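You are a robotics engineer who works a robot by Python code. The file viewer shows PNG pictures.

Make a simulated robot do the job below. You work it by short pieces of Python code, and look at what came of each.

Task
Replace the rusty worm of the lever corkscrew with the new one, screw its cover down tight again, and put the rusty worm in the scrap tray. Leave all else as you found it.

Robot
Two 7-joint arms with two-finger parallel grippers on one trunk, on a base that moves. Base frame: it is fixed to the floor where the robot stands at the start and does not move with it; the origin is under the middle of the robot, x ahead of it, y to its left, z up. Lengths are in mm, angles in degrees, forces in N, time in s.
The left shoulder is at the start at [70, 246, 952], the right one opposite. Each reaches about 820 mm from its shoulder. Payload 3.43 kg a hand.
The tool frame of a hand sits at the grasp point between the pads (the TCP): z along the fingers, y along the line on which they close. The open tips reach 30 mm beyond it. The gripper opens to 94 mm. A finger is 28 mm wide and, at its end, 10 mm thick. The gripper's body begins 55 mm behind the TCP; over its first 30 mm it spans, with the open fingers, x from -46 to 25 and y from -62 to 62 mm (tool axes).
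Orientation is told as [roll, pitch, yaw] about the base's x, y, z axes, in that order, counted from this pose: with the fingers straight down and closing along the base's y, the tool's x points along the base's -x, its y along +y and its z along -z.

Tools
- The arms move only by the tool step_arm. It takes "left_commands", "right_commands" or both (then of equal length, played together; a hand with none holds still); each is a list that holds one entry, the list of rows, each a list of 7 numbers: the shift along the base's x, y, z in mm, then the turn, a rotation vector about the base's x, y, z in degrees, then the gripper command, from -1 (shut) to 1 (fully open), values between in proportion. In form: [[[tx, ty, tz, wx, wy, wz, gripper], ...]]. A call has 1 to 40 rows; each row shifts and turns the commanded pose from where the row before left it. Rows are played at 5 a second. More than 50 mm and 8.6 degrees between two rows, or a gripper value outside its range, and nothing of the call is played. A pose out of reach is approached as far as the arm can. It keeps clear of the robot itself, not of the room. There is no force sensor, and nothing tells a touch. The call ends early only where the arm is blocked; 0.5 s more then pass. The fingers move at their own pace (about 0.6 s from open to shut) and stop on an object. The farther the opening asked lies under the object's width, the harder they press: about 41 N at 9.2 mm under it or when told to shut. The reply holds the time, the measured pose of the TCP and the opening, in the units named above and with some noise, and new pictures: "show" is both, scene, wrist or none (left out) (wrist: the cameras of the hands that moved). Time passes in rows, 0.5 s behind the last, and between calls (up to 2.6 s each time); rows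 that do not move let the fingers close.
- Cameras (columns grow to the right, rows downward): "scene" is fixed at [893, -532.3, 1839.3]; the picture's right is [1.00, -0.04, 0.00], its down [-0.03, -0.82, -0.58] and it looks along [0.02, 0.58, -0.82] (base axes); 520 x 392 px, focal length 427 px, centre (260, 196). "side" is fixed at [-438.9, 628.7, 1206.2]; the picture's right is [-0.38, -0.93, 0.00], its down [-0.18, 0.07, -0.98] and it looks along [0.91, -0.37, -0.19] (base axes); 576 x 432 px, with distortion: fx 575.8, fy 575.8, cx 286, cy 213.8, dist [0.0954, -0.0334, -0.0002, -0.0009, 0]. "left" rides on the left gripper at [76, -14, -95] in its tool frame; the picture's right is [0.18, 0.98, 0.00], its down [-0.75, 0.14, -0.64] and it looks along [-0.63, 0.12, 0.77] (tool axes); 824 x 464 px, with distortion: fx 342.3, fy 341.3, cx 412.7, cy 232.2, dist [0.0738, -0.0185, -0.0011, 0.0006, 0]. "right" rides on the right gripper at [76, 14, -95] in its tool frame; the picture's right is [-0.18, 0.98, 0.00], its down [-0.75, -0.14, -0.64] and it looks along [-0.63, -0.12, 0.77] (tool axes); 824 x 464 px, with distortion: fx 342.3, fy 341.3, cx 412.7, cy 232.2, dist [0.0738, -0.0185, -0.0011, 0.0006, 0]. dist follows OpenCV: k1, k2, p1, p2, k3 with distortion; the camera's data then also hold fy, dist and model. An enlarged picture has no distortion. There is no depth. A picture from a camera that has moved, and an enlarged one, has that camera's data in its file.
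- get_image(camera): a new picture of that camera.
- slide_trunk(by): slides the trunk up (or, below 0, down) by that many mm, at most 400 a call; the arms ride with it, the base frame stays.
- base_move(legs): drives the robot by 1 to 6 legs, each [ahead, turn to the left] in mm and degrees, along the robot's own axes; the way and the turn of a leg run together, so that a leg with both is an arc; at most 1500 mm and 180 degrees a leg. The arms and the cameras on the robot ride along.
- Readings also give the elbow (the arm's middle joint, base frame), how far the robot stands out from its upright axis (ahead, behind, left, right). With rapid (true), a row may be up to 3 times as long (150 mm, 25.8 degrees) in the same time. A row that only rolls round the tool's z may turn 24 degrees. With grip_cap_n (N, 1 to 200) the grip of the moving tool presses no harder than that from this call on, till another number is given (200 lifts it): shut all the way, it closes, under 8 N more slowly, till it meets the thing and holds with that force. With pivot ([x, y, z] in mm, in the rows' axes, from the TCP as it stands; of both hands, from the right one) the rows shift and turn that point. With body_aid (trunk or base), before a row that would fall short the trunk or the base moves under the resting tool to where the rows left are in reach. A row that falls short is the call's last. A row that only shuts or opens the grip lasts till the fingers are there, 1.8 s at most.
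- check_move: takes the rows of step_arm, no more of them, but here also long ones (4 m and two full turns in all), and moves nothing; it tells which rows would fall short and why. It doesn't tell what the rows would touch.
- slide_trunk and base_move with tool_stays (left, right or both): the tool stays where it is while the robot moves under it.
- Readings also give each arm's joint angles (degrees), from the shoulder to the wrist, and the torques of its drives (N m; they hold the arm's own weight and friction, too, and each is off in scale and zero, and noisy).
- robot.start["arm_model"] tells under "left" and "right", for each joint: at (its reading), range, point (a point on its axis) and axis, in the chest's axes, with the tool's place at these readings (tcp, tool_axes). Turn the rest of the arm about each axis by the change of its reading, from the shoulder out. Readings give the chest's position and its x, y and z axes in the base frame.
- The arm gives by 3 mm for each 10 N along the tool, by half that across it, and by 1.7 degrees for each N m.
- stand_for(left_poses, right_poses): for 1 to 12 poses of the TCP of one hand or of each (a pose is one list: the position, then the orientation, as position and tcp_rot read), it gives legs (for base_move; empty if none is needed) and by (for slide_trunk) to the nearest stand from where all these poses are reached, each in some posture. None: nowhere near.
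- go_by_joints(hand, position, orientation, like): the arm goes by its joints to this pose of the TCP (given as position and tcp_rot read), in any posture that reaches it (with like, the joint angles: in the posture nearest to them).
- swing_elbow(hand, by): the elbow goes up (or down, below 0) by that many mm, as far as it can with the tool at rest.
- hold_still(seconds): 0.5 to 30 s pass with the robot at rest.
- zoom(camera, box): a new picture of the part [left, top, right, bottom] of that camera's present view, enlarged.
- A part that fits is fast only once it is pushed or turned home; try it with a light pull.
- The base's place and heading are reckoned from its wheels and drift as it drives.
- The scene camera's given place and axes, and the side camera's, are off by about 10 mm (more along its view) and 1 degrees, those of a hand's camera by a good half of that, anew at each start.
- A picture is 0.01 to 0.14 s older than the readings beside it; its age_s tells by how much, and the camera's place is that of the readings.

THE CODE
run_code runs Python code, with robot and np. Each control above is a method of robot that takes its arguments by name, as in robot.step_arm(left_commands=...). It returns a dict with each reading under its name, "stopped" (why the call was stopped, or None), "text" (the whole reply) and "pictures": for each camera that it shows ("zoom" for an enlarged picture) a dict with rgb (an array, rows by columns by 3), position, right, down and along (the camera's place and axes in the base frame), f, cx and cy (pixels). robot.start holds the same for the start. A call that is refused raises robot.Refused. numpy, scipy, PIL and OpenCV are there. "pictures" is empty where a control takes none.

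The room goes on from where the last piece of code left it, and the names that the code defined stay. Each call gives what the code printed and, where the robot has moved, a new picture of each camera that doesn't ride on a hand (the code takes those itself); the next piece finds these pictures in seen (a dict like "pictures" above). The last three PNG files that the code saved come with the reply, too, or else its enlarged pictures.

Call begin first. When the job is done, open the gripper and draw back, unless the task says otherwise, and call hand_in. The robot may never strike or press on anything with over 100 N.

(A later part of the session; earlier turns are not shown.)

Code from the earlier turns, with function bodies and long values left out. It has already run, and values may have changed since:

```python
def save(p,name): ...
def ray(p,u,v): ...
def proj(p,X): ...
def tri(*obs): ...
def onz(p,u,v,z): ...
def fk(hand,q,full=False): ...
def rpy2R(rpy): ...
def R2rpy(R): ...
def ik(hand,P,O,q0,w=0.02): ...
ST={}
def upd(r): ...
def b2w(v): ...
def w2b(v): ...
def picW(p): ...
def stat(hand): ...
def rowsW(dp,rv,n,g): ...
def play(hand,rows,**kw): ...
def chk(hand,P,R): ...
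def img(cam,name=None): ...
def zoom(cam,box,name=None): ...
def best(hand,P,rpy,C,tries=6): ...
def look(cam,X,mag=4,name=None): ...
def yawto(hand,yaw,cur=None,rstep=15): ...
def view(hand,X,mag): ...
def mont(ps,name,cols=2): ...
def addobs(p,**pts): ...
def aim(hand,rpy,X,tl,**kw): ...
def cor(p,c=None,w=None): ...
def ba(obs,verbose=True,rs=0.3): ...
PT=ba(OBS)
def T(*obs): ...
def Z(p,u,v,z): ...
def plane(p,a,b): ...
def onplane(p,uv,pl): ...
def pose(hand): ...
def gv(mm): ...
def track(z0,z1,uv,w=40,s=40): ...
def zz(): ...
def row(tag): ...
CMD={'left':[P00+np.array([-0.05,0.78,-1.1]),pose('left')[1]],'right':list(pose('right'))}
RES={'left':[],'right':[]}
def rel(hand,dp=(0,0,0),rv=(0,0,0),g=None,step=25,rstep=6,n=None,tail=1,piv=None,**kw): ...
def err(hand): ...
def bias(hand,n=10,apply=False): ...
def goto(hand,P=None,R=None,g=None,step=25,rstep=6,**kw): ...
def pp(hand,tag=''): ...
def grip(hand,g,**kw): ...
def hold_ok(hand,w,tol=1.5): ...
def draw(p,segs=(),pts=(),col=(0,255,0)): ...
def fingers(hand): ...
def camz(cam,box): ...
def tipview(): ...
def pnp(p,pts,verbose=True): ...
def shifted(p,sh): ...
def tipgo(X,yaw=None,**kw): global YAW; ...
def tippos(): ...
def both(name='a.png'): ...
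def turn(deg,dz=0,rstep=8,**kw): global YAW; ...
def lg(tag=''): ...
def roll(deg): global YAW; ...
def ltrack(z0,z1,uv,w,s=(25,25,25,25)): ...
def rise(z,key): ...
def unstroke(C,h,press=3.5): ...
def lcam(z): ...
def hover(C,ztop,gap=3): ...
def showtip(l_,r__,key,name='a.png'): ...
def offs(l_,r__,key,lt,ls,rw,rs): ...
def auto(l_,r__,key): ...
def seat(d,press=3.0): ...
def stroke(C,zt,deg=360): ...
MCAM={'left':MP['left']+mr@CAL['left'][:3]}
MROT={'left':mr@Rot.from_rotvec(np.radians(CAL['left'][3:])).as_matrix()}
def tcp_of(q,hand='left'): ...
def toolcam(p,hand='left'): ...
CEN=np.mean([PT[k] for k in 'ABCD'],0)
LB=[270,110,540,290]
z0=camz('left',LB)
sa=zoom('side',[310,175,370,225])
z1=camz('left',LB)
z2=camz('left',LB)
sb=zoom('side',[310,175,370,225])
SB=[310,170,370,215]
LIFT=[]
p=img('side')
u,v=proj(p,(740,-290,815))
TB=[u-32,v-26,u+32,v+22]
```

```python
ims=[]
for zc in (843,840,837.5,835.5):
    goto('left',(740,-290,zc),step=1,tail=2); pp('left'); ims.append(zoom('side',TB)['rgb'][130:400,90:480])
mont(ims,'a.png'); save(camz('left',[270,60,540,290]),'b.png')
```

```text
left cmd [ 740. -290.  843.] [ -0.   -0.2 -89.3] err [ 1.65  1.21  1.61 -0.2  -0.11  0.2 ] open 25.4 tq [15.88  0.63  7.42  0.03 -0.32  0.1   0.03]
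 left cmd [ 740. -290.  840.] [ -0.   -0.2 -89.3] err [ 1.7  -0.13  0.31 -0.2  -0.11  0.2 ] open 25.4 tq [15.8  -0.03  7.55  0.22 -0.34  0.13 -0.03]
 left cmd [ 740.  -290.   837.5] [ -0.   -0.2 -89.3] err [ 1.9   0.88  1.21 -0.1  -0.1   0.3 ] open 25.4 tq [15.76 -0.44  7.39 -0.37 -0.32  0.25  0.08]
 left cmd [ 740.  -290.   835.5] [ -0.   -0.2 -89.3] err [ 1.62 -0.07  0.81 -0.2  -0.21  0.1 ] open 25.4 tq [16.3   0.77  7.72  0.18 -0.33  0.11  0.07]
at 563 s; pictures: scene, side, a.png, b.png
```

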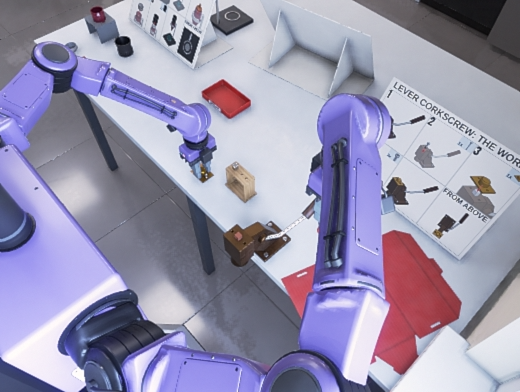

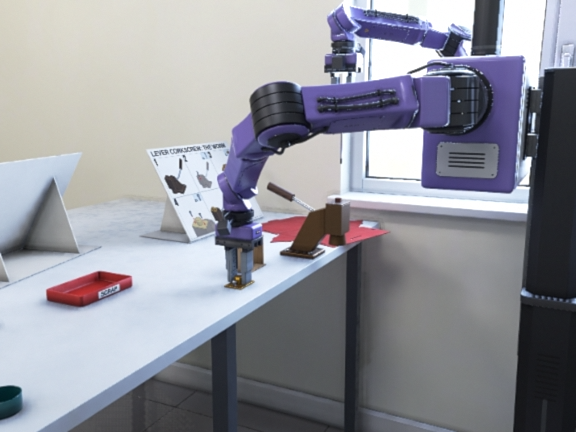

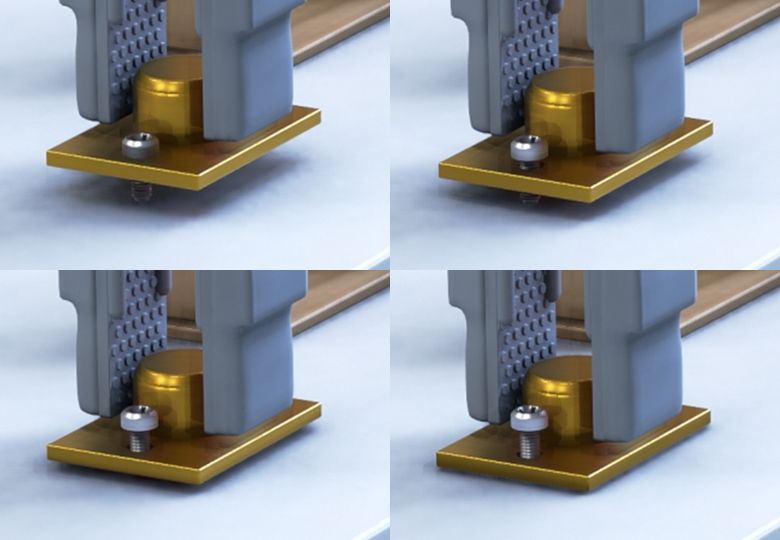

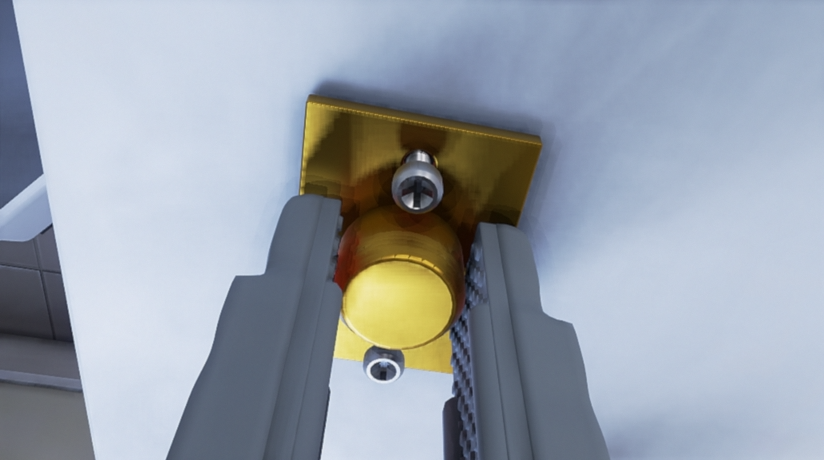

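```python
ims=[]
for zc in (834,832.7):
    goto('left',(740,-290,zc),step=1,tail=2); pp('left'); ims.append(zoom('side',TB)['rgb'][130:400,90:480])
mont(ims,'a.png')
```

```text
left cmd [ 740. -290.  834.] [ -0.   -0.2 -89.3] err [ 1.95  0.31  1.71 -0.2  -0.11  0.2 ] open 25.4 tq [15.24 -0.04  5.91  0.18 -0.33 -0.06  0.12]
 left cmd [ 740.  -290.   832.7] [ -0.   -0.2 -89.3] err [ 1.95  0.31  3.01 -0.1  -0.1   0.1 ] open 25.4 tq [14.13 -0.74  5.99  0.4  -0.5   0.16  0.14]
at 565 s; pictures: scene, side, a.png
```

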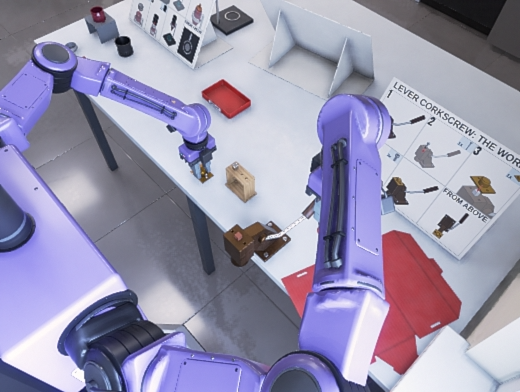

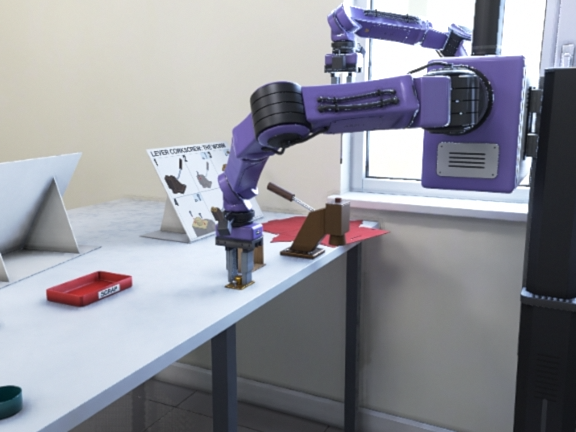

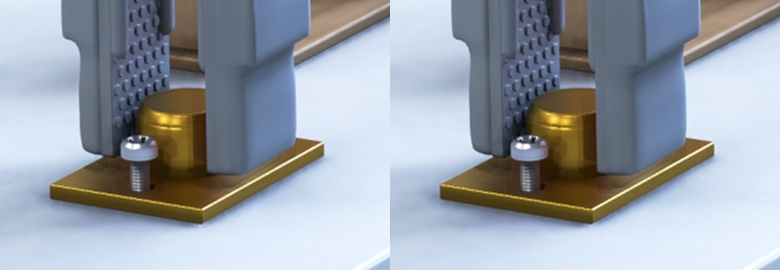

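```python
goto('left',(740,-290,834.3),step=1); COVT=[c.copy() for c in CMD['left']]
cvt0=camz('left',[270,60,540,290])
grip('left',gv(29)); grip('left',gv(42)); cvt1=camz('left',[270,60,540,290])
rel('left',(0,0,25),step=4); cvt2=camz('left',[270,60,540,290]); a=zoom('side',TB)
goto('left',(740,-290,1020),step=15,g=gv(50))
goto('left',(627.6,-591,1030),step=15); pp('left')
BODY=CEN-[0,0,4]
w1=view('left',BODY,3.2); mont([cvt1,cvt2],'a.png',1); save(w1,'b.png'); save(a,'c.png')
```

```text
left cmd [ 627.6 -591.  1030. ] [ -0.   -0.2 -89.3] err [-0.41  0.11  0.91 -0.1  -0.    0.3 ] open 50.2 tq [13.72  2.49  7.23 -2.96 -0.44  0.21 -0.01]
at 577 s; pictures: scene, side, a.png, b.png, c.png
```

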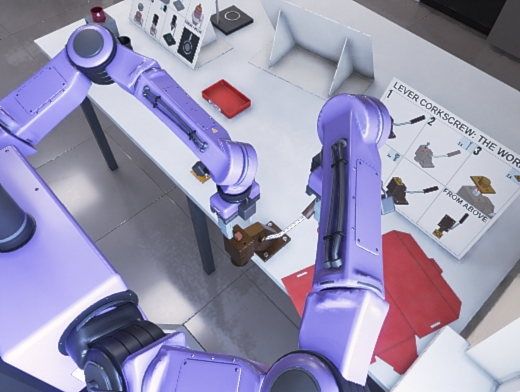

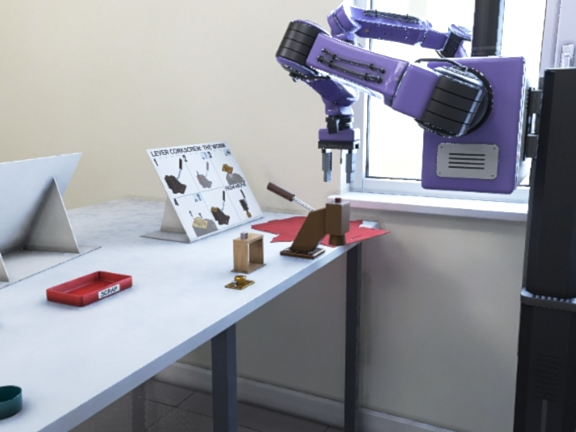

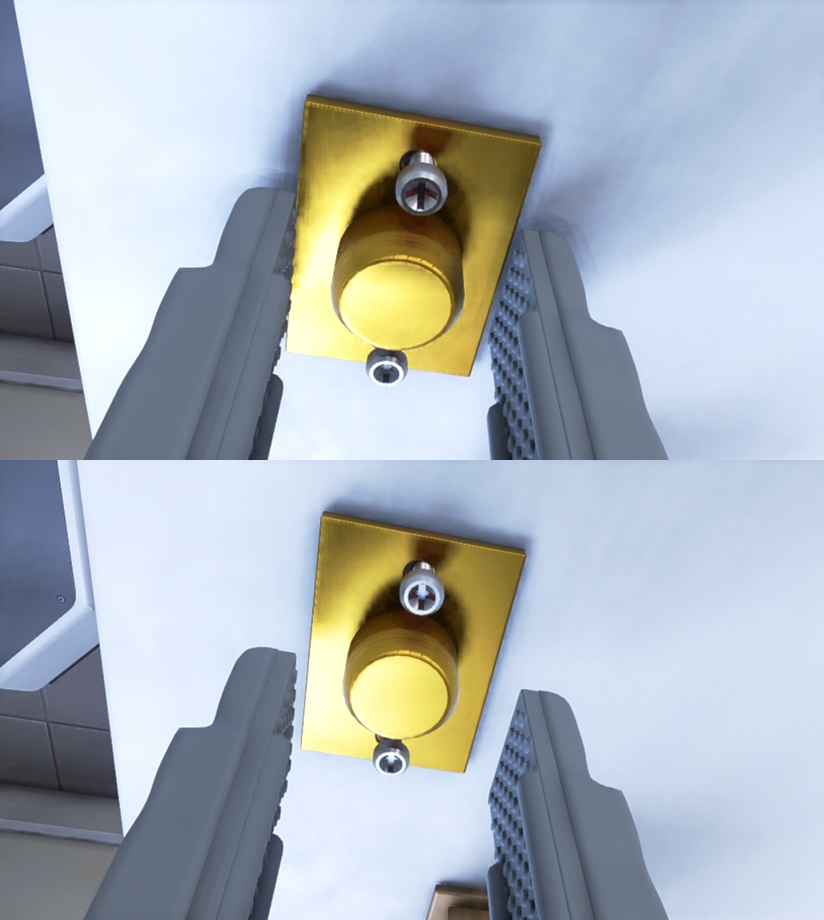

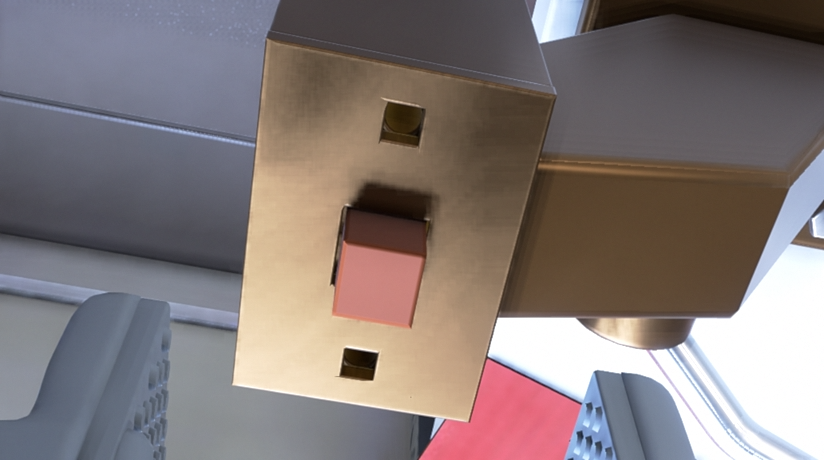

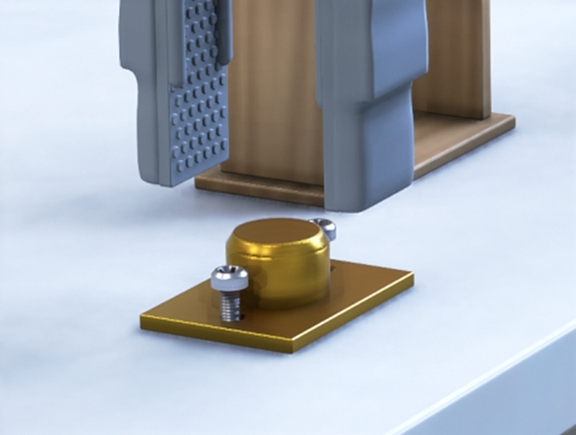

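```python
for k in 'ABCD': PT[k+'b']=PT[k]-[0,0,4]
q=pnp(w1,[('Bb',(266,38)),('Cb',(556,95)),('Db',(471,421)),('Ab',(233,385))])
P,R=tcp_of(q); print(P,R2rpy(R),P-CMD['left'][0])
for zz_ in (961.4,962.4):
    H=np.array([onz(q,*uv,zz_) for uv in [(344,240),(426,255),(411,327),(332,315)]]); print(H,H.mean(0))
print([onz(q,*uv,949.4) for uv in [(383,98),(426,105),(419,146),(378,140),(343,347),(378,352),(374,381),(338,376),(343,205),(431,220),(331,285)]])
chk('left',(628.6,-500,1000),(0,90,91.3))
```

```text
shift [ 0.19  0.09 -1.35] res 0.36918449168232087
[ 628.2  -590.82 1029.71] [  0.09  -0.37 -89.07] [ 0.6   0.18 -0.29]
[[ 621.74 -584.78  961.4 ]
 [ 634.63 -584.6   961.4 ]
 [ 634.98 -597.33  961.4 ]
 [ 622.04 -597.82  961.4 ]] [ 628.35 -591.13  961.4 ]
[[ 621.7  -584.33  962.4 ]
 [ 634.51 -584.15  962.4 ]
 [ 634.85 -596.8   962.4 ]
 [ 622.   -597.28  962.4 ]] [ 628.26 -590.64  962.4 ]
[array([ 624.14, -566.5 ,  949.4 ]), array([ 630.77, -566.17,  949.4 ]), array([ 631.06, -572.51,  949.4 ]), array([ 624.61, -572.92,  949.4 ]), array([ 625.53, -610.1 ,  949.4 ]), array([ 631.79, -609.83,  949.4 ]), array([ 632.22, -615.85,  949.4 ]), array([ 625.66, -616.14,  949.4 ]), array([ 621.07, -584.39,  949.4 ]), array([ 635.58, -583.94,  949.4 ]), array([ 621.49, -598.73,  949.4 ])]
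every row is in reach
at 577 s; pictures: scene, side
```

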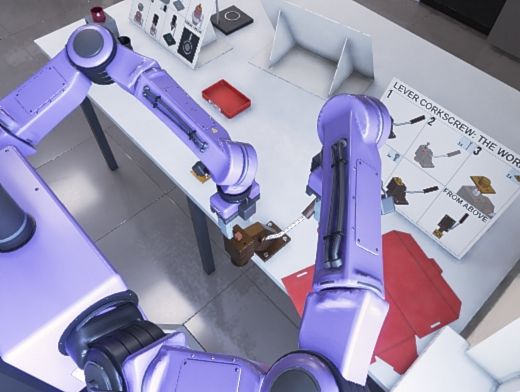

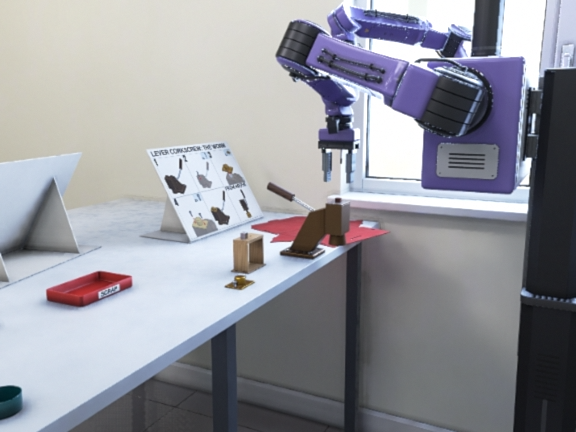

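```python
goto('left',(660,-470,1070),(0,0,-20),step=15,rstep=7,g=gv(34))
goto('left',(670,-450,1060),(0,45,45),step=15,rstep=7)
goto('left',(640,-490,1020),(0,90,91.3),step=15,rstep=7); RES['left']=[]
goto('left',(627,-520,975),step=8); goto('left',(627.4,-545,969),step=5); pp('left'); stat('left')
w2=view('left',BODY,2.5); save(w2,'a.png'); zoom('side',[300,160,380,225],'b.png');
```

```text
left cmd [ 627.4 -545.   969. ] [-91.3  90.    0. ] err [ 1.54 -0.24  3.61 -0.27  0.13 -0.1 ] open 34.2 tq [11.56 -0.36  6.76  3.3   0.01 -0.65 -0.06]
left P [ 628.94 -545.24  972.61] rpy [ 152.6   89.7 -116.2] open 34.2 q [ 70.1  44.9  73.2 110.   35.6 -32.8  42.2] tq [11.56 -0.36  6.76  3.3   0.01 -0.65 -0.06]
at 589 s; pictures: scene, side, a.png, b.png
```

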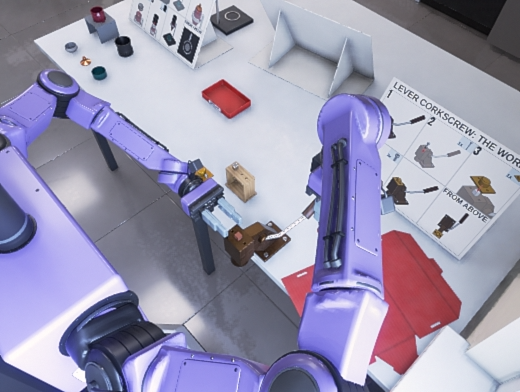

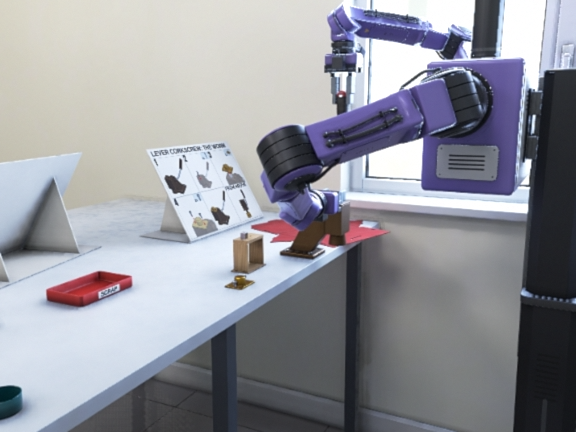

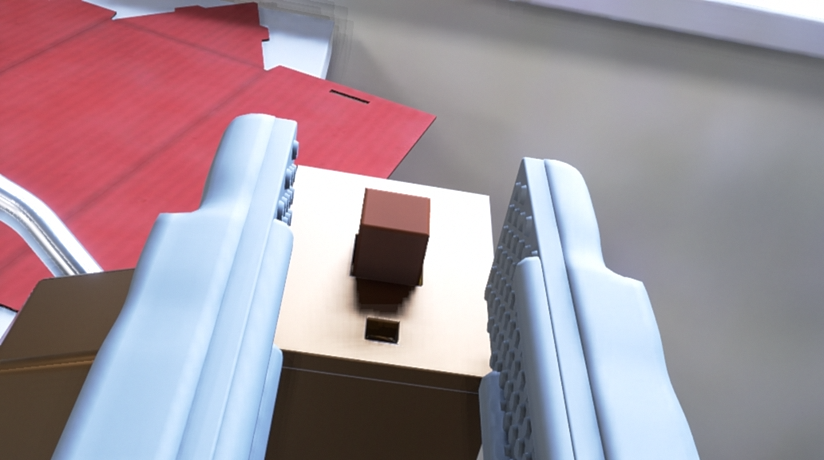

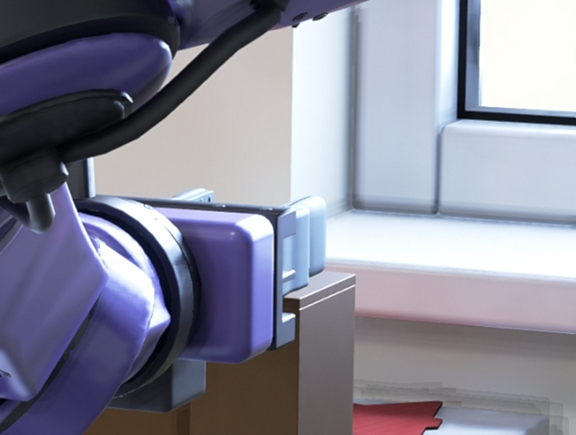

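```python
ca,sa_=np.cos(np.radians(1.35)),np.sin(np.radians(1.35)); EX=np.array([ca,sa_,0]); EY=np.array([-sa_,ca,0])
def bp(x,y,z): return np.array([CEN[0],CEN[1],z])+x*EX+y*EY
HW=np.array([628.4,-591.15,961.4])
pts=[('Ab',(490,196)),(bp(3.2,18.8,949.4),(366,318)),(bp(-3.2,18.8,949.4),(399,321)),(bp(-3.2,25.2,949.4),(397,344)),(bp(3.2,25.2,949.4),(365,339)),
     (HW+6.5*EX-6.5*EY,(365,188)),(HW-6.5*EX-6.5*EY,(430,197)),(HW-6.5*EX+6.5*EY,(428,234)),(HW+6.5*EX+6.5*EY,(361,225))]
q=pnp(w2,pts); P,R=tcp_of(q); print(P,P-CMD['left'][0]); print(ST['trunk travel left (down, up)'])
for i in range(4): rel('left',(0,2 if i%2==0 else -2,0))
bias('left',5)
```

```text
shift [ 0.18 -2.16  0.89] res 1.4937685222991761
[ 628.2  -546.48  972.42] [ 0.8  -1.48  3.42]
[-782.0, 58.0]
left bias [ 1.29 -0.19  2.87 -0.23  0.11 -0.12] sd [0.58 0.51 0.76 0.05 0.02 0.07] 5
at 591 s; pictures: scene, side
```

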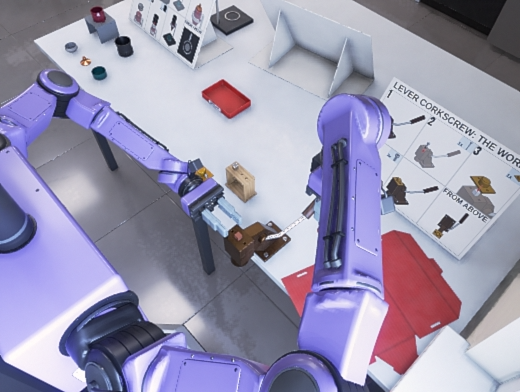

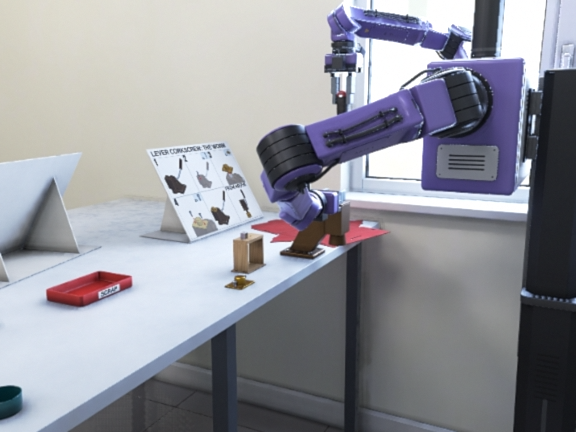

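```python
q1=pnp(w1,[('Bb',(266,38)),('Cb',(556,95)),('Db',(471,421)),('Ab',(233,385))])
q2=pnp(w2,pts[:5]); P,R=tcp_of(q2); print(P,P-CMD['left'][0])
for k,uv in pts: print(uv,proj(q2,PT[k] if isinstance(k,str) else k))
for a,b in [((411,327),(365,188)),((332,315),(430,197)),((344,240),(428,234)),((426,255),(361,225)),((233,385),(490,196)),((419,146),(366,318)),((383,98),(397,344))]: print(tri((q1,*a),(q2,*b)))
```

```text
shift [ 0.19  0.09 -1.35] res 0.36918449168232087
shift [ 0.24 -2.8   0.24] res 1.2585268056683103
[ 628.25 -547.13  971.77] [ 0.85 -2.13  2.77]
(490, 196) [484.67 193.91]
(366, 318) [366.76 316.96]
(399, 321) [401.26 321.79]
(397, 344) [400.76 345.31]
(365, 339) [365.12 340.45]
(365, 188) [365.84 185.67]
(430, 197) [430.74 196.11]
(428, 234) [431.63 233.71]
(361, 225) [362.59 223.01]
(array([ 635.1 , -597.72,  960.69]), array([0.03, 0.03]))
(array([ 622.1 , -598.04,  961.01]), array([0.04, 0.04]))
(array([ 622.06, -585.09,  960.92]), array([0.31, 0.31]))
(array([ 634.85, -585.04,  960.5 ]), array([0.11, 0.11]))
(array([ 606.71, -621.44,  949.73]), array([0.68, 0.68]))
(array([ 631.28, -572.8 ,  948.68]), array([0.15, 0.15]))
(array([ 624.79, -566.91,  948.64]), array([0.63, 0.63]))
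at 591 s; pictures: none, as the robot has not moved
```

```python
CMD['left'][0]=CMD['left'][0]+[0.8,-1.0,3.0]; RES['left']=[]
goto('left',(627.95,-567.2,967),step=5); goto('left',(627.95,-567.2,964.8),step=2); pp('left')
a=camz('left',[280,110,540,320]); b=zoom('side',[310,170,370,215]); save(a,'a.png'); save(b,'b.png')
p=img('scene'); u,v=proj(p,BODY); zoom('scene',[u-43,v-40,u+43,v+25],'c.png');
```

```text
left cmd [ 627.95 -567.2   964.8 ] [-91.3  90.    0. ] err [-0.54  0.53  0.51 -0.27  0.14 -0.1 ] open 34.2 tq [11.95 -0.75  7.25  3.63 -0.1  -0.57  0.  ]
at 593 s; pictures: scene, side, a.png, b.png, c.png
```

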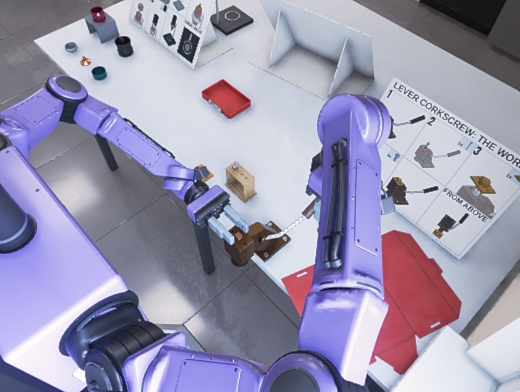

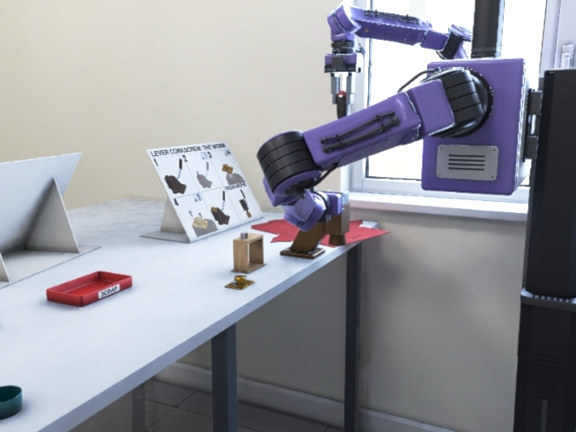

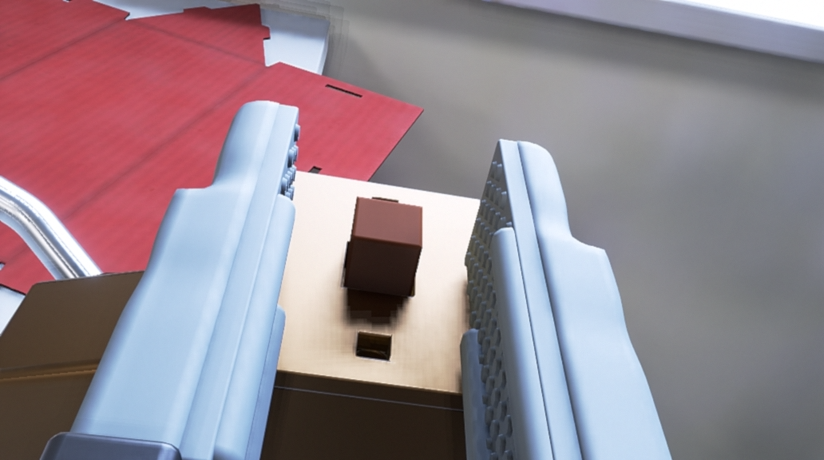

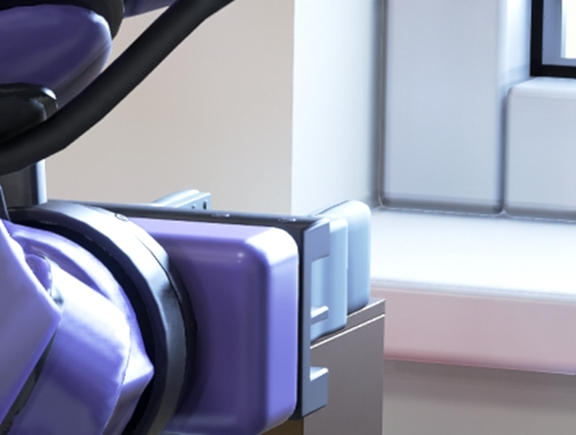

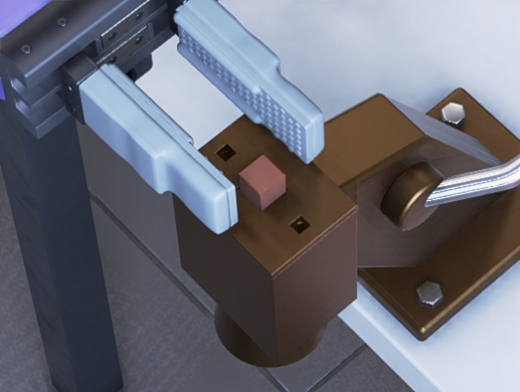

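```python
tc=toolcam(a)
for uv in [(357,197),(422,207),(421,246),(351,235)]:
    o_,d_=ray(tc,*uv); print(o_+d_*(-3.9-o_[0])/d_[0])
grip('left',gv(18)); grip('left',-1); pp('left'); a1=camz('left',[280,110,540,320])
rel('left',(0,0,6),step=1.5); pp('left'); upd(robot.hold_still(seconds=4)); pp('left'); a2=camz('left',[280,110,540,320])
mont([a1,a2],'a.png',1); zoom('scene',[u-43,v-40,u+43,v+25],'c.png');
```

```text
[-3.9  -6.05 28.01]
[-3.9   6.76 28.07]
[-3.9   6.38 15.63]
[-3.9  -6.52 15.79]
 left cmd [ 627.95 -567.2   964.8 ] [-91.3  90.    0. ] err [-1.11  0.63  0.41 -0.28  0.12 -0.1 ] open 11.9 tq [11.92  0.24  6.26  3.17 -0.17 -0.29 -0.02]
 left cmd [ 627.95 -567.2   970.8 ] [-91.3  90.    0. ] err [ 1.59  0.58 -1.89 -0.16  0.12  0.  ] open 11.6 tq [13.05  0.99  6.91  4.19 -0.1  -0.62  0.11]
 left cmd [ 627.95 -567.2   970.8 ] [-91.3  90.    0. ] err [ 1.32  0.41 -1.79 -0.25  0.17 -0.1 ] open 11.6 tq [12.61 -0.07  6.9   3.48 -0.13 -0.58  0.09]
at 600 s; pictures: scene, side, a.png, c.png
```

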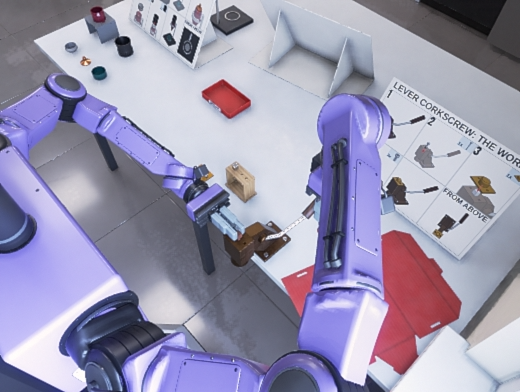

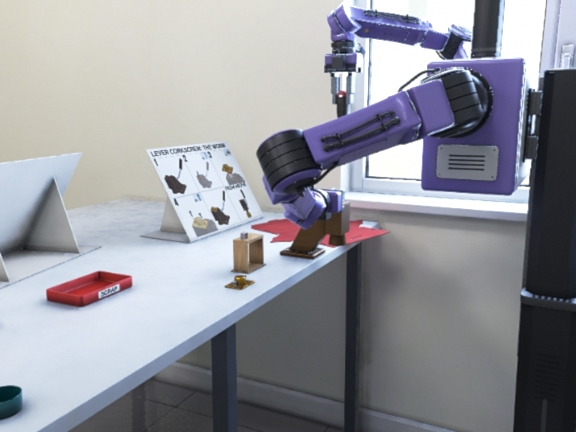

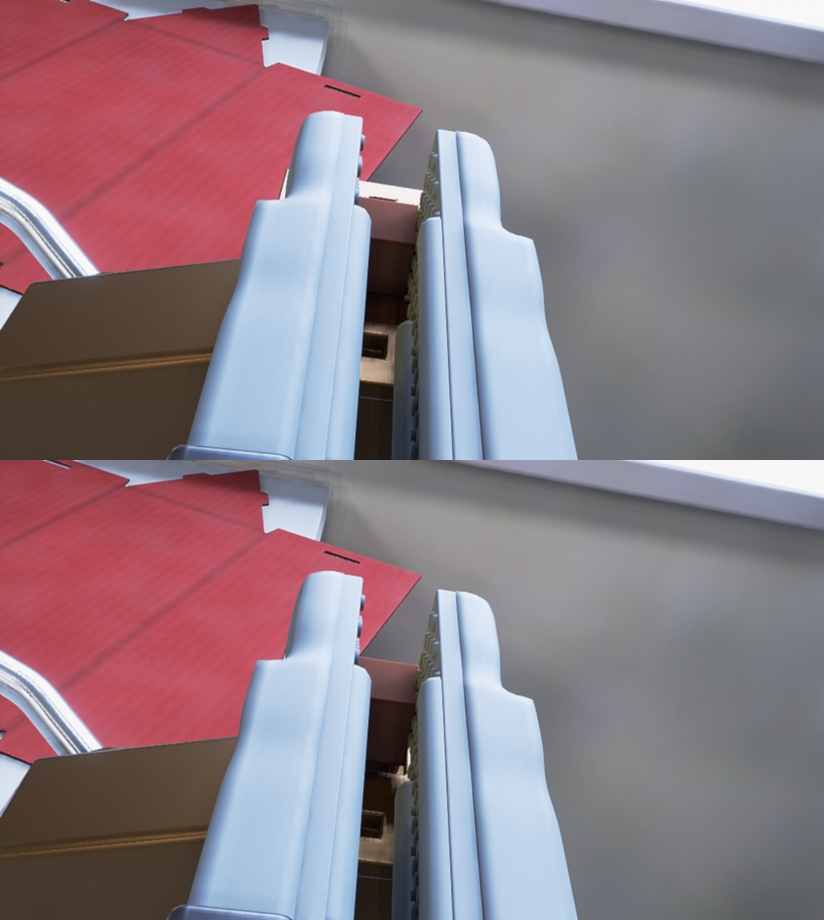

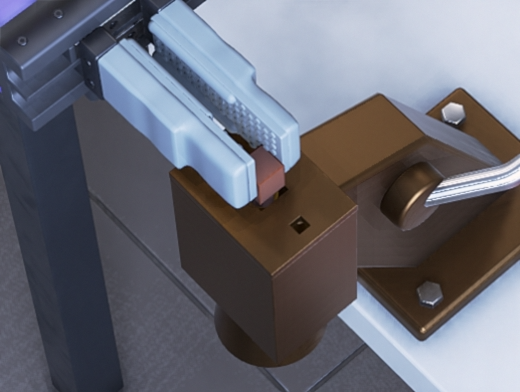

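```python
ims=[]
for i in range(5):
    rel('left',(0,0,16),step=2.5); pp('left'); hold_ok('left',11.6,0.8)
    if abs(err('left')[2])>4 or np.abs(err('left')[3:]).max()>1: print('snag?'); break
    if i in(1,3,4): ims.append(zoom('scene',[u-43,v-50,u+43,v+15]))
mont(ims,'a.png',3); zoom('side',[290,140,390,230],'b.png'); save(camz('left',[280,110,540,320]),'c.png')
```

```text
left cmd [ 627.95 -567.2   986.8 ] [-91.3  90.    0. ] err [ 1.22  1.54 -0.39 -0.25  0.17 -0.1 ] open 11.6 tq [12.97  0.43  7.09  3.96 -0.13 -0.62  0.06]
 left cmd [ 627.95 -567.2  1002.8 ] [-91.3  90.    0. ] err [ 0.22  0.81 -0.09 -0.23  0.19 -0.1 ] open 11.6 tq [12.77  0.38  7.52  3.33 -0.06 -0.54  0.03]
 left cmd [ 627.95 -567.2  1018.8 ] [-91.3  90.    0. ] err [ 1.1  -0.32  0.71 -0.15  0.13  0.  ] open 11.6 tq [13.4   0.93  7.43  3.42 -0.07 -0.59  0.08]
 left cmd [ 627.95 -567.2  1034.8 ] [-91.3  90.    0. ] err [ 0.41  0.26 -1.19 -0.24  0.18 -0.3 ] open 11.6 tq [12.93  0.31  7.22  3.22 -0.12 -0.68  0.  ]
 left cmd [ 627.95 -567.2  1050.8 ] [-91.3  90.    0. ] err [ 0.25  0.39  0.01 -0.25  0.17 -0.2 ] open 11.6 tq [13.33  0.43  7.32  2.93 -0.19 -0.54  0.12]
at 609 s; pictures: scene, side, a.png, b.png, c.png
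```

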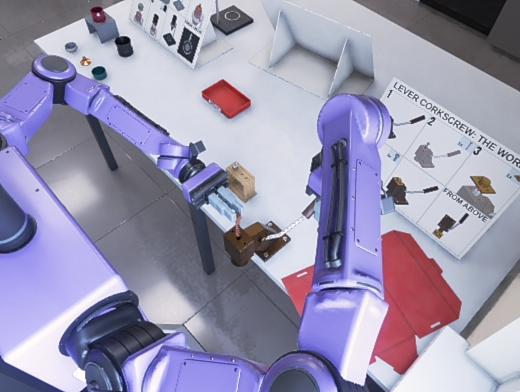

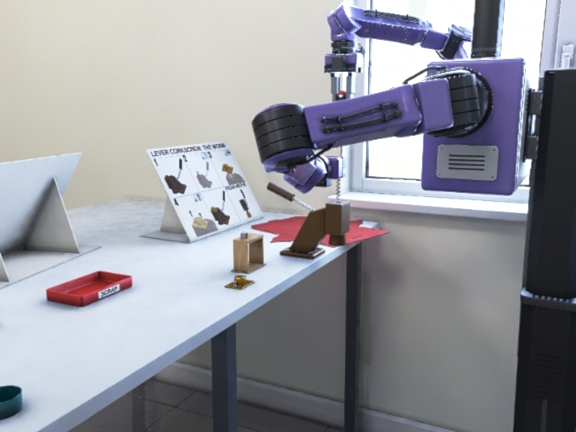

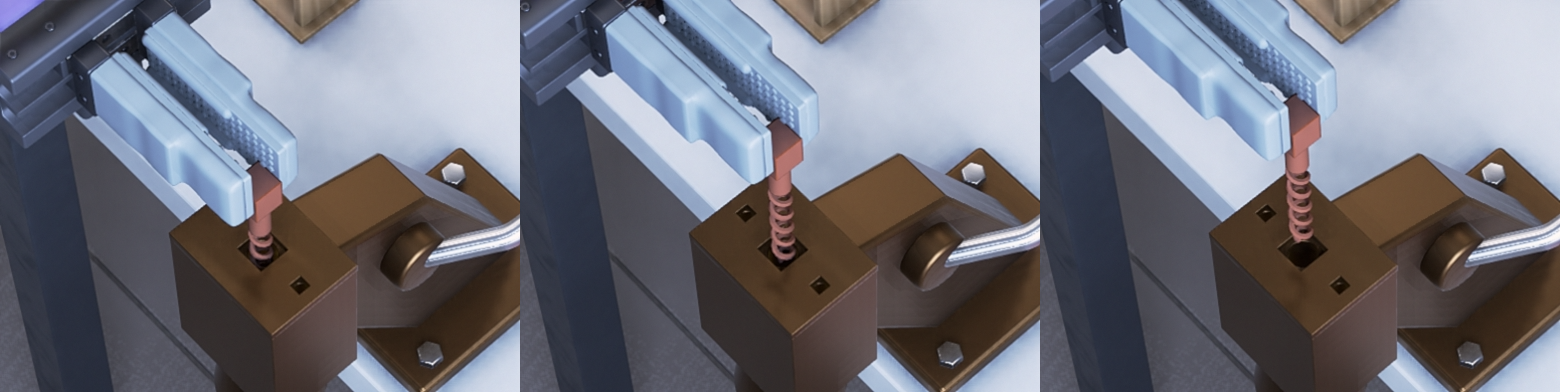

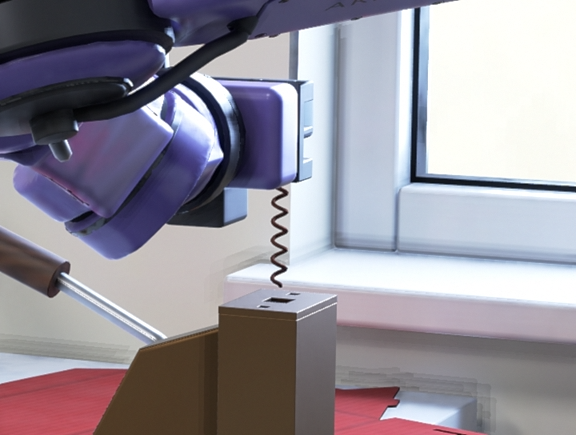

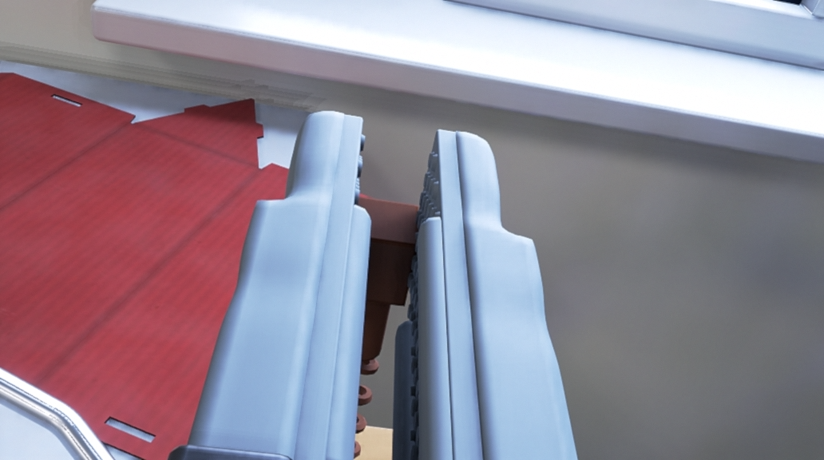

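```python
rel('left',(0,0,20),step=5)
goto('left',(720,-440,1070),step=10); hold_ok('left',11.6,0.8)
goto('left',(760,-300,1040),(0,45,45),step=10,rstep=4); hold_ok('left',11.6,0.8)
goto('left',(770,-190,950),(0,0,0),step=10,rstep=4); hold_ok('left',11.6,0.8); RES['left']=[]
goto('left',(770,-190,880),step=10); goto('left',(770,-190,850),step=6); goto('left',(770,-190,840),step=3); pp('left'); bias('left')
p=img('side'); u,v=proj(p,(810,-190,812)); WB=[u-45,v-35,u+45,v+30]; zoom('side',WB,'a.png'); save(camz('left',[280,110,540,340]),'b.png')
```

```text
left cmd [ 770. -190.  840.] [-0.  0. -0.] err [1.54 0.93 1.31 0.3  0.2  0.4 ] open 11.6 tq [15.55 -0.47  6.26 -0.91 -0.35  0.15  0.05]
left bias [1.44 1.01 1.61 0.3  0.2  0.4 ] sd [0.3  0.07 0.5  0.   0.   0.  ] 3
at 626 s; pictures: scene, side, a.png, b.png
```

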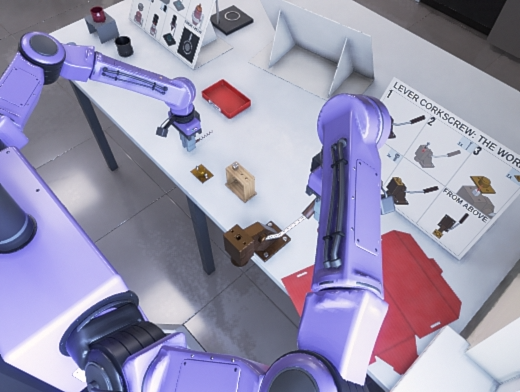

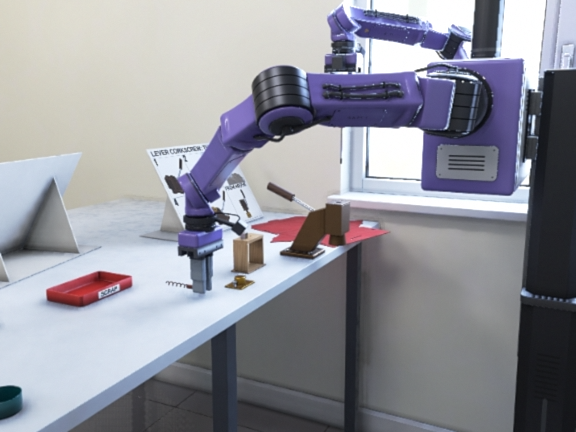

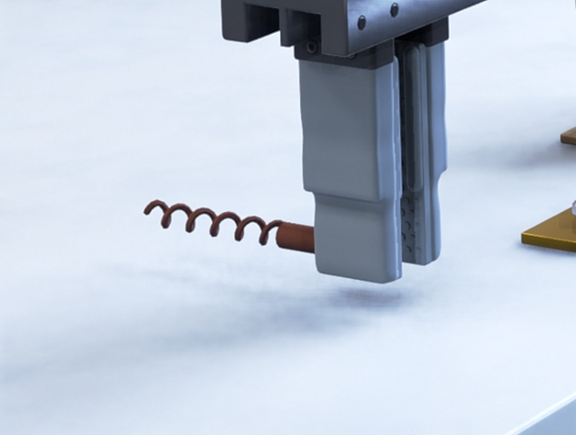

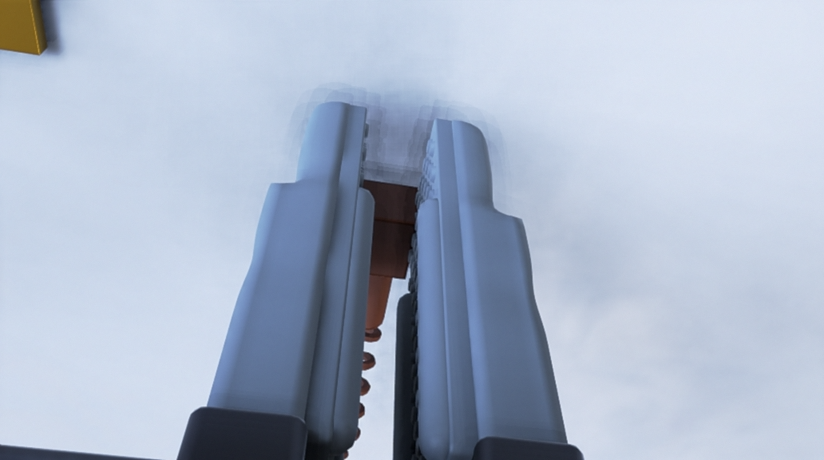

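```python
bias('left',3,True)
goto('left',(771.4,-189,834),step=2); pp('left'); goto('left',(771.4,-189,831),step=1); pp('left')
RUST=[c.copy() for c in CMD['left']]
grip('left',gv(16)); grip('left',gv(34)); a=camz('left',[280,110,540,340])
rel('left',(0,0,30),step=5); b=zoom('side',WB); mont([a,b],'a.png',1)
goto('left',(775,-200,1000),step=15)
goto('left',(788.3,-389.8,975),(0,0,-88),step=15,rstep=7); RES['left']=[]
for i in range(4): rel('left',(0,0,-2 if i%2==0 else 2))
bias('left'); n1=view('left',(788.3,-395,890),3.2); save(n1,'b.png')
```

```text
left bias [1.44 1.01 1.61 0.3  0.2  0.4 ] sd [0.3  0.07 0.5  0.   0.   0.  ] 3
 left cmd [ 771.4 -189.   834. ] [0.3 0.2 0.4] err [ 0.33 -2.19 -1.59 -0.   -0.   -0.  ] open 11.6 tq [15.54 -1.05  6.25 -1.5  -0.39  0.2   0.02]
 left cmd [ 771.4 -189.   831. ] [0.3 0.2 0.4] err [ 0.6  -1.24 -0.29 -0.   -0.   -0.  ] open 11.6 tq [15.74 -0.95  6.24 -1.77 -0.32  0.2   0.04]
left bias [ 1.52 -1.32 -0.76 -0.19 -0.18 -0.2 ] sd [0.36 0.84 0.66 0.   0.04 0.  ] 4
at 641 s; pictures: scene, side, a.png, b.png
```

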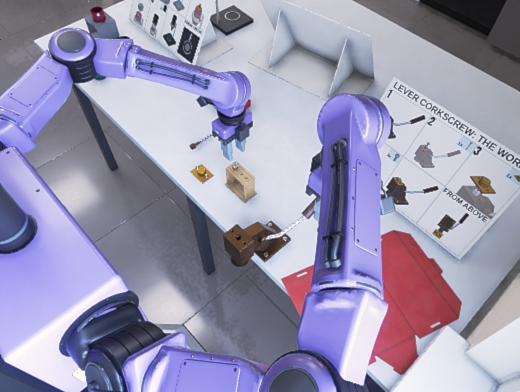

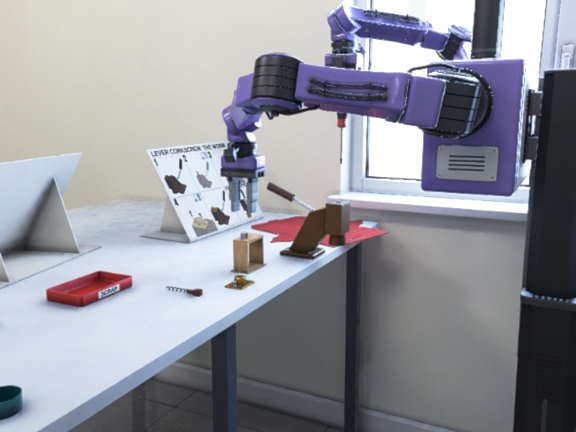

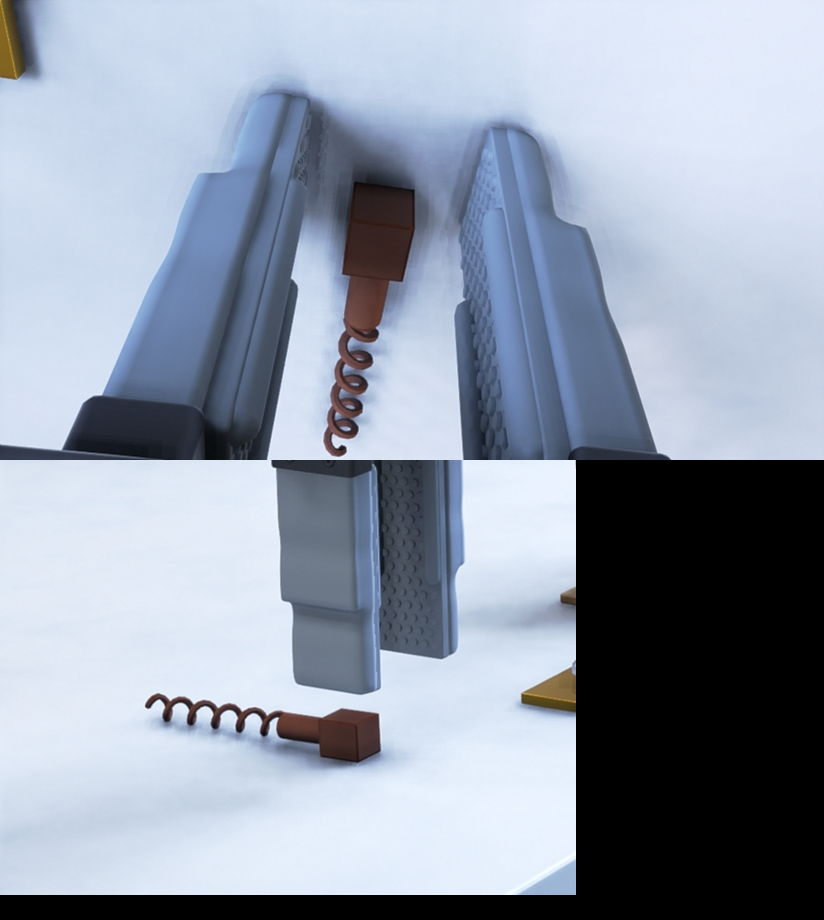

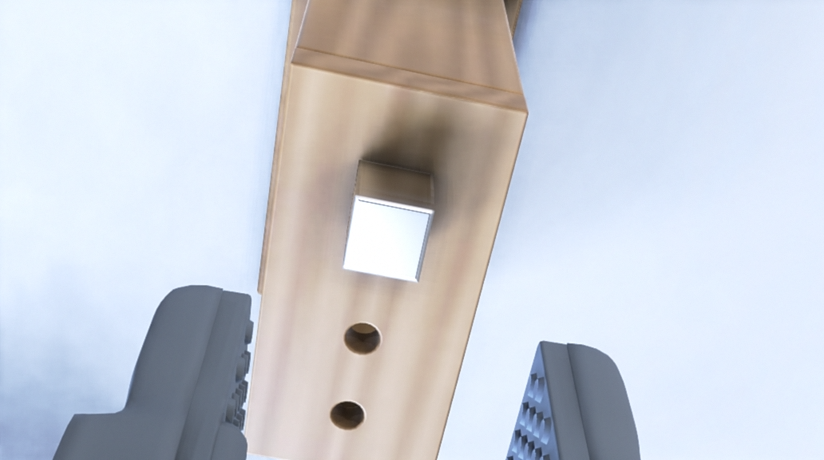

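```python
def cmdcam(p,hand='left'):
    # camera pose from the tracked position and the read orientation
    q=dict(cor(p)); R=np.array([q['right'],q['down'],q['along']]).T@MROT[hand].T
    q['position']=CMD[hand][0]+R@MCAM[hand]; return q,R
bias('left',4,True)
q,R=cmdcam(n1); print(R2rpy(R),q['position']-cor(n1)['position'])
H=np.array([onz(q,*uv,896) for uv in [(355,196),(434,210),(419,282),(342,268)]]); print(H,H.mean(0))
e1=(H[1]-H[0])+(H[2]-H[3]); e2=(H[0]-H[3])+(H[1]-H[2]); print(np.degrees(np.arctan2(e1[1],e1[0])),np.degrees(np.arctan2(-e2[0],e2[1])),np.linalg.norm(e1)/2,np.linalg.norm(e2)/2)
print([onz(q,*uv,880) for uv in [(359,159),(433,175),(363,338),(348,415)]])
NW=H.mean(0)
```

```text
left bias [ 1.52 -1.32 -0.76 -0.19 -0.18 -0.2 ] sd [0.36 0.84 0.66 0.   0.04 0.  ] 4
[  0.05  -0.28 -88.1 ] [ 1.64 -1.43 -0.17]
[[ 782.9  -385.37  896.  ]
 [ 795.87 -384.85  896.  ]
 [ 796.38 -397.94  896.  ]
 [ 783.14 -398.29  896.  ]] [ 789.57 -391.61  896.  ]
1.889945725604191 1.665991589445063 13.11097350486969 13.011305956986428
[array([ 783.05, -385.57,  880.  ]), array([ 796.15, -385.49,  880.  ]), array([ 790.5 , -419.98,  880.  ]), array([ 790.97, -438.19,  880.  ])]
at 641 s; pictures: none, as the robot has not moved
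```

```python
goto('left',(*NW[:2],935),(0,0,-88.2),step=8,g=gv(30)); goto('left',(*NW[:2],915.6),step=4); pp('left')
a=camz('left',[290,100,530,260]); save(a,'a.png')
p=img('side'); u,v=proj(p,(789,-391,885)); NB=[u-32,v-30,u+32,v+18]; zoom('side',NB,'b.png');
```

```text
left cmd [ 789.57 -391.61  915.6 ] [  0.    0.  -88.2] err [-1.79 -0.11  0.21 -0.2  -0.11  0.  ] open 29.8 tq [18.26 -0.21  7.18 -1.13 -0.41  0.13  0.02]
at 644 s; pictures: scene, side, a.png, b.png
```

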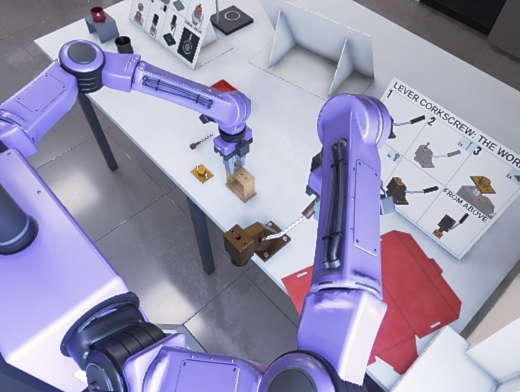

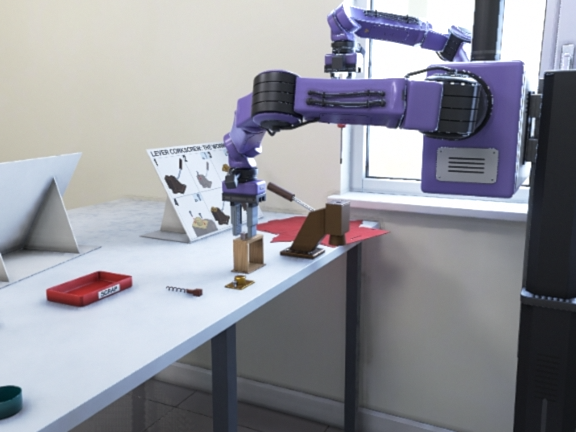

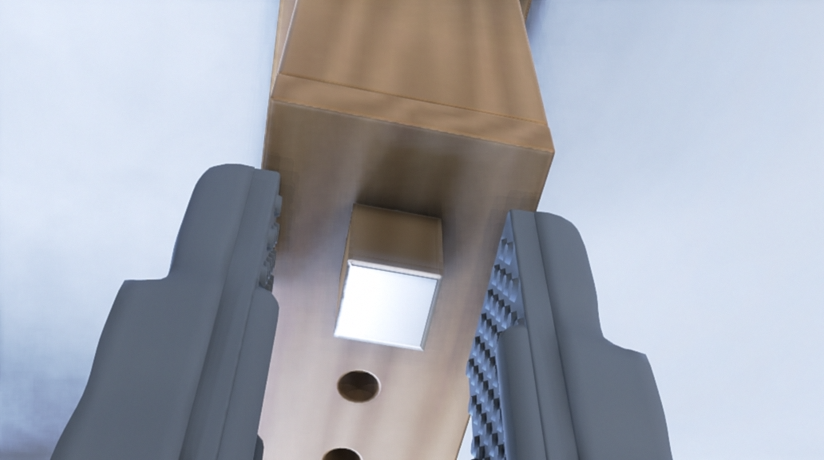

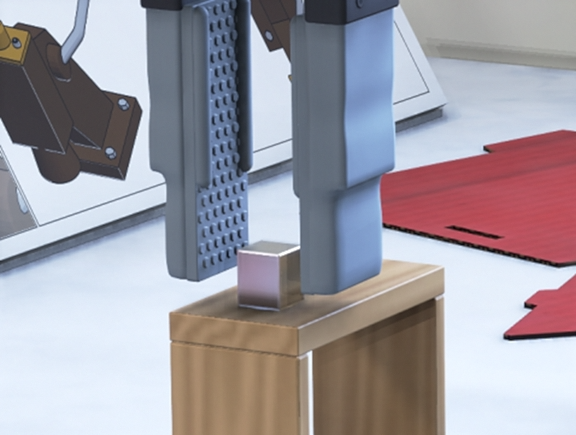

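```python
tc=toolcam(a)
for zt_ in (19.6,21):
    H=np.array([onz(tc,*uv,zt_) for uv in [(347,261),(442,277),(422,351),(333,336)]]); print(H.round(2).tolist(),H.mean(0))
grip('left',gv(17)); grip('left',-1); pp('left'); a1=camz('left',[290,100,530,260])
rel('left',(0,0,6),step=1.5); upd(robot.hold_still(seconds=3)); pp('left'); a2=camz('left',[290,100,530,260]); w=ST['left_opening']
mont([a1,a2],'a.png',1); zoom('side',NB,'b.png');
```

```text
[[6.3, -6.13, 19.6], [6.17, 6.91, 19.6], [-6.85, 6.75, 19.6], [-6.54, -6.2, 19.6]] [-0.23  0.33 19.6 ]
[[5.39, -6.05, 21.0], [5.26, 7.15, 21.0], [-7.92, 6.98, 21.0], [-7.61, -6.13, 21.0]] [-1.22  0.49 21.  ]
 left cmd [ 789.57 -391.61  915.6 ] [  0.    0.  -88.2] err [ 0.13  2.33  0.01  0.19  0.31 -0.1 ] open 11.7 tq [17.05 -0.43  6.54 -0.7  -0.25  0.1   0.07]
 left cmd [ 789.57 -391.61  921.6 ] [  0.    0.  -88.2] err [-1.    1.45  0.41  0.19  0.31  0.  ] open 11.7 tq [18.16  0.12  6.92 -1.17 -0.36  0.13  0.01]
at 650 s; pictures: scene, side, a.png, b.png
```

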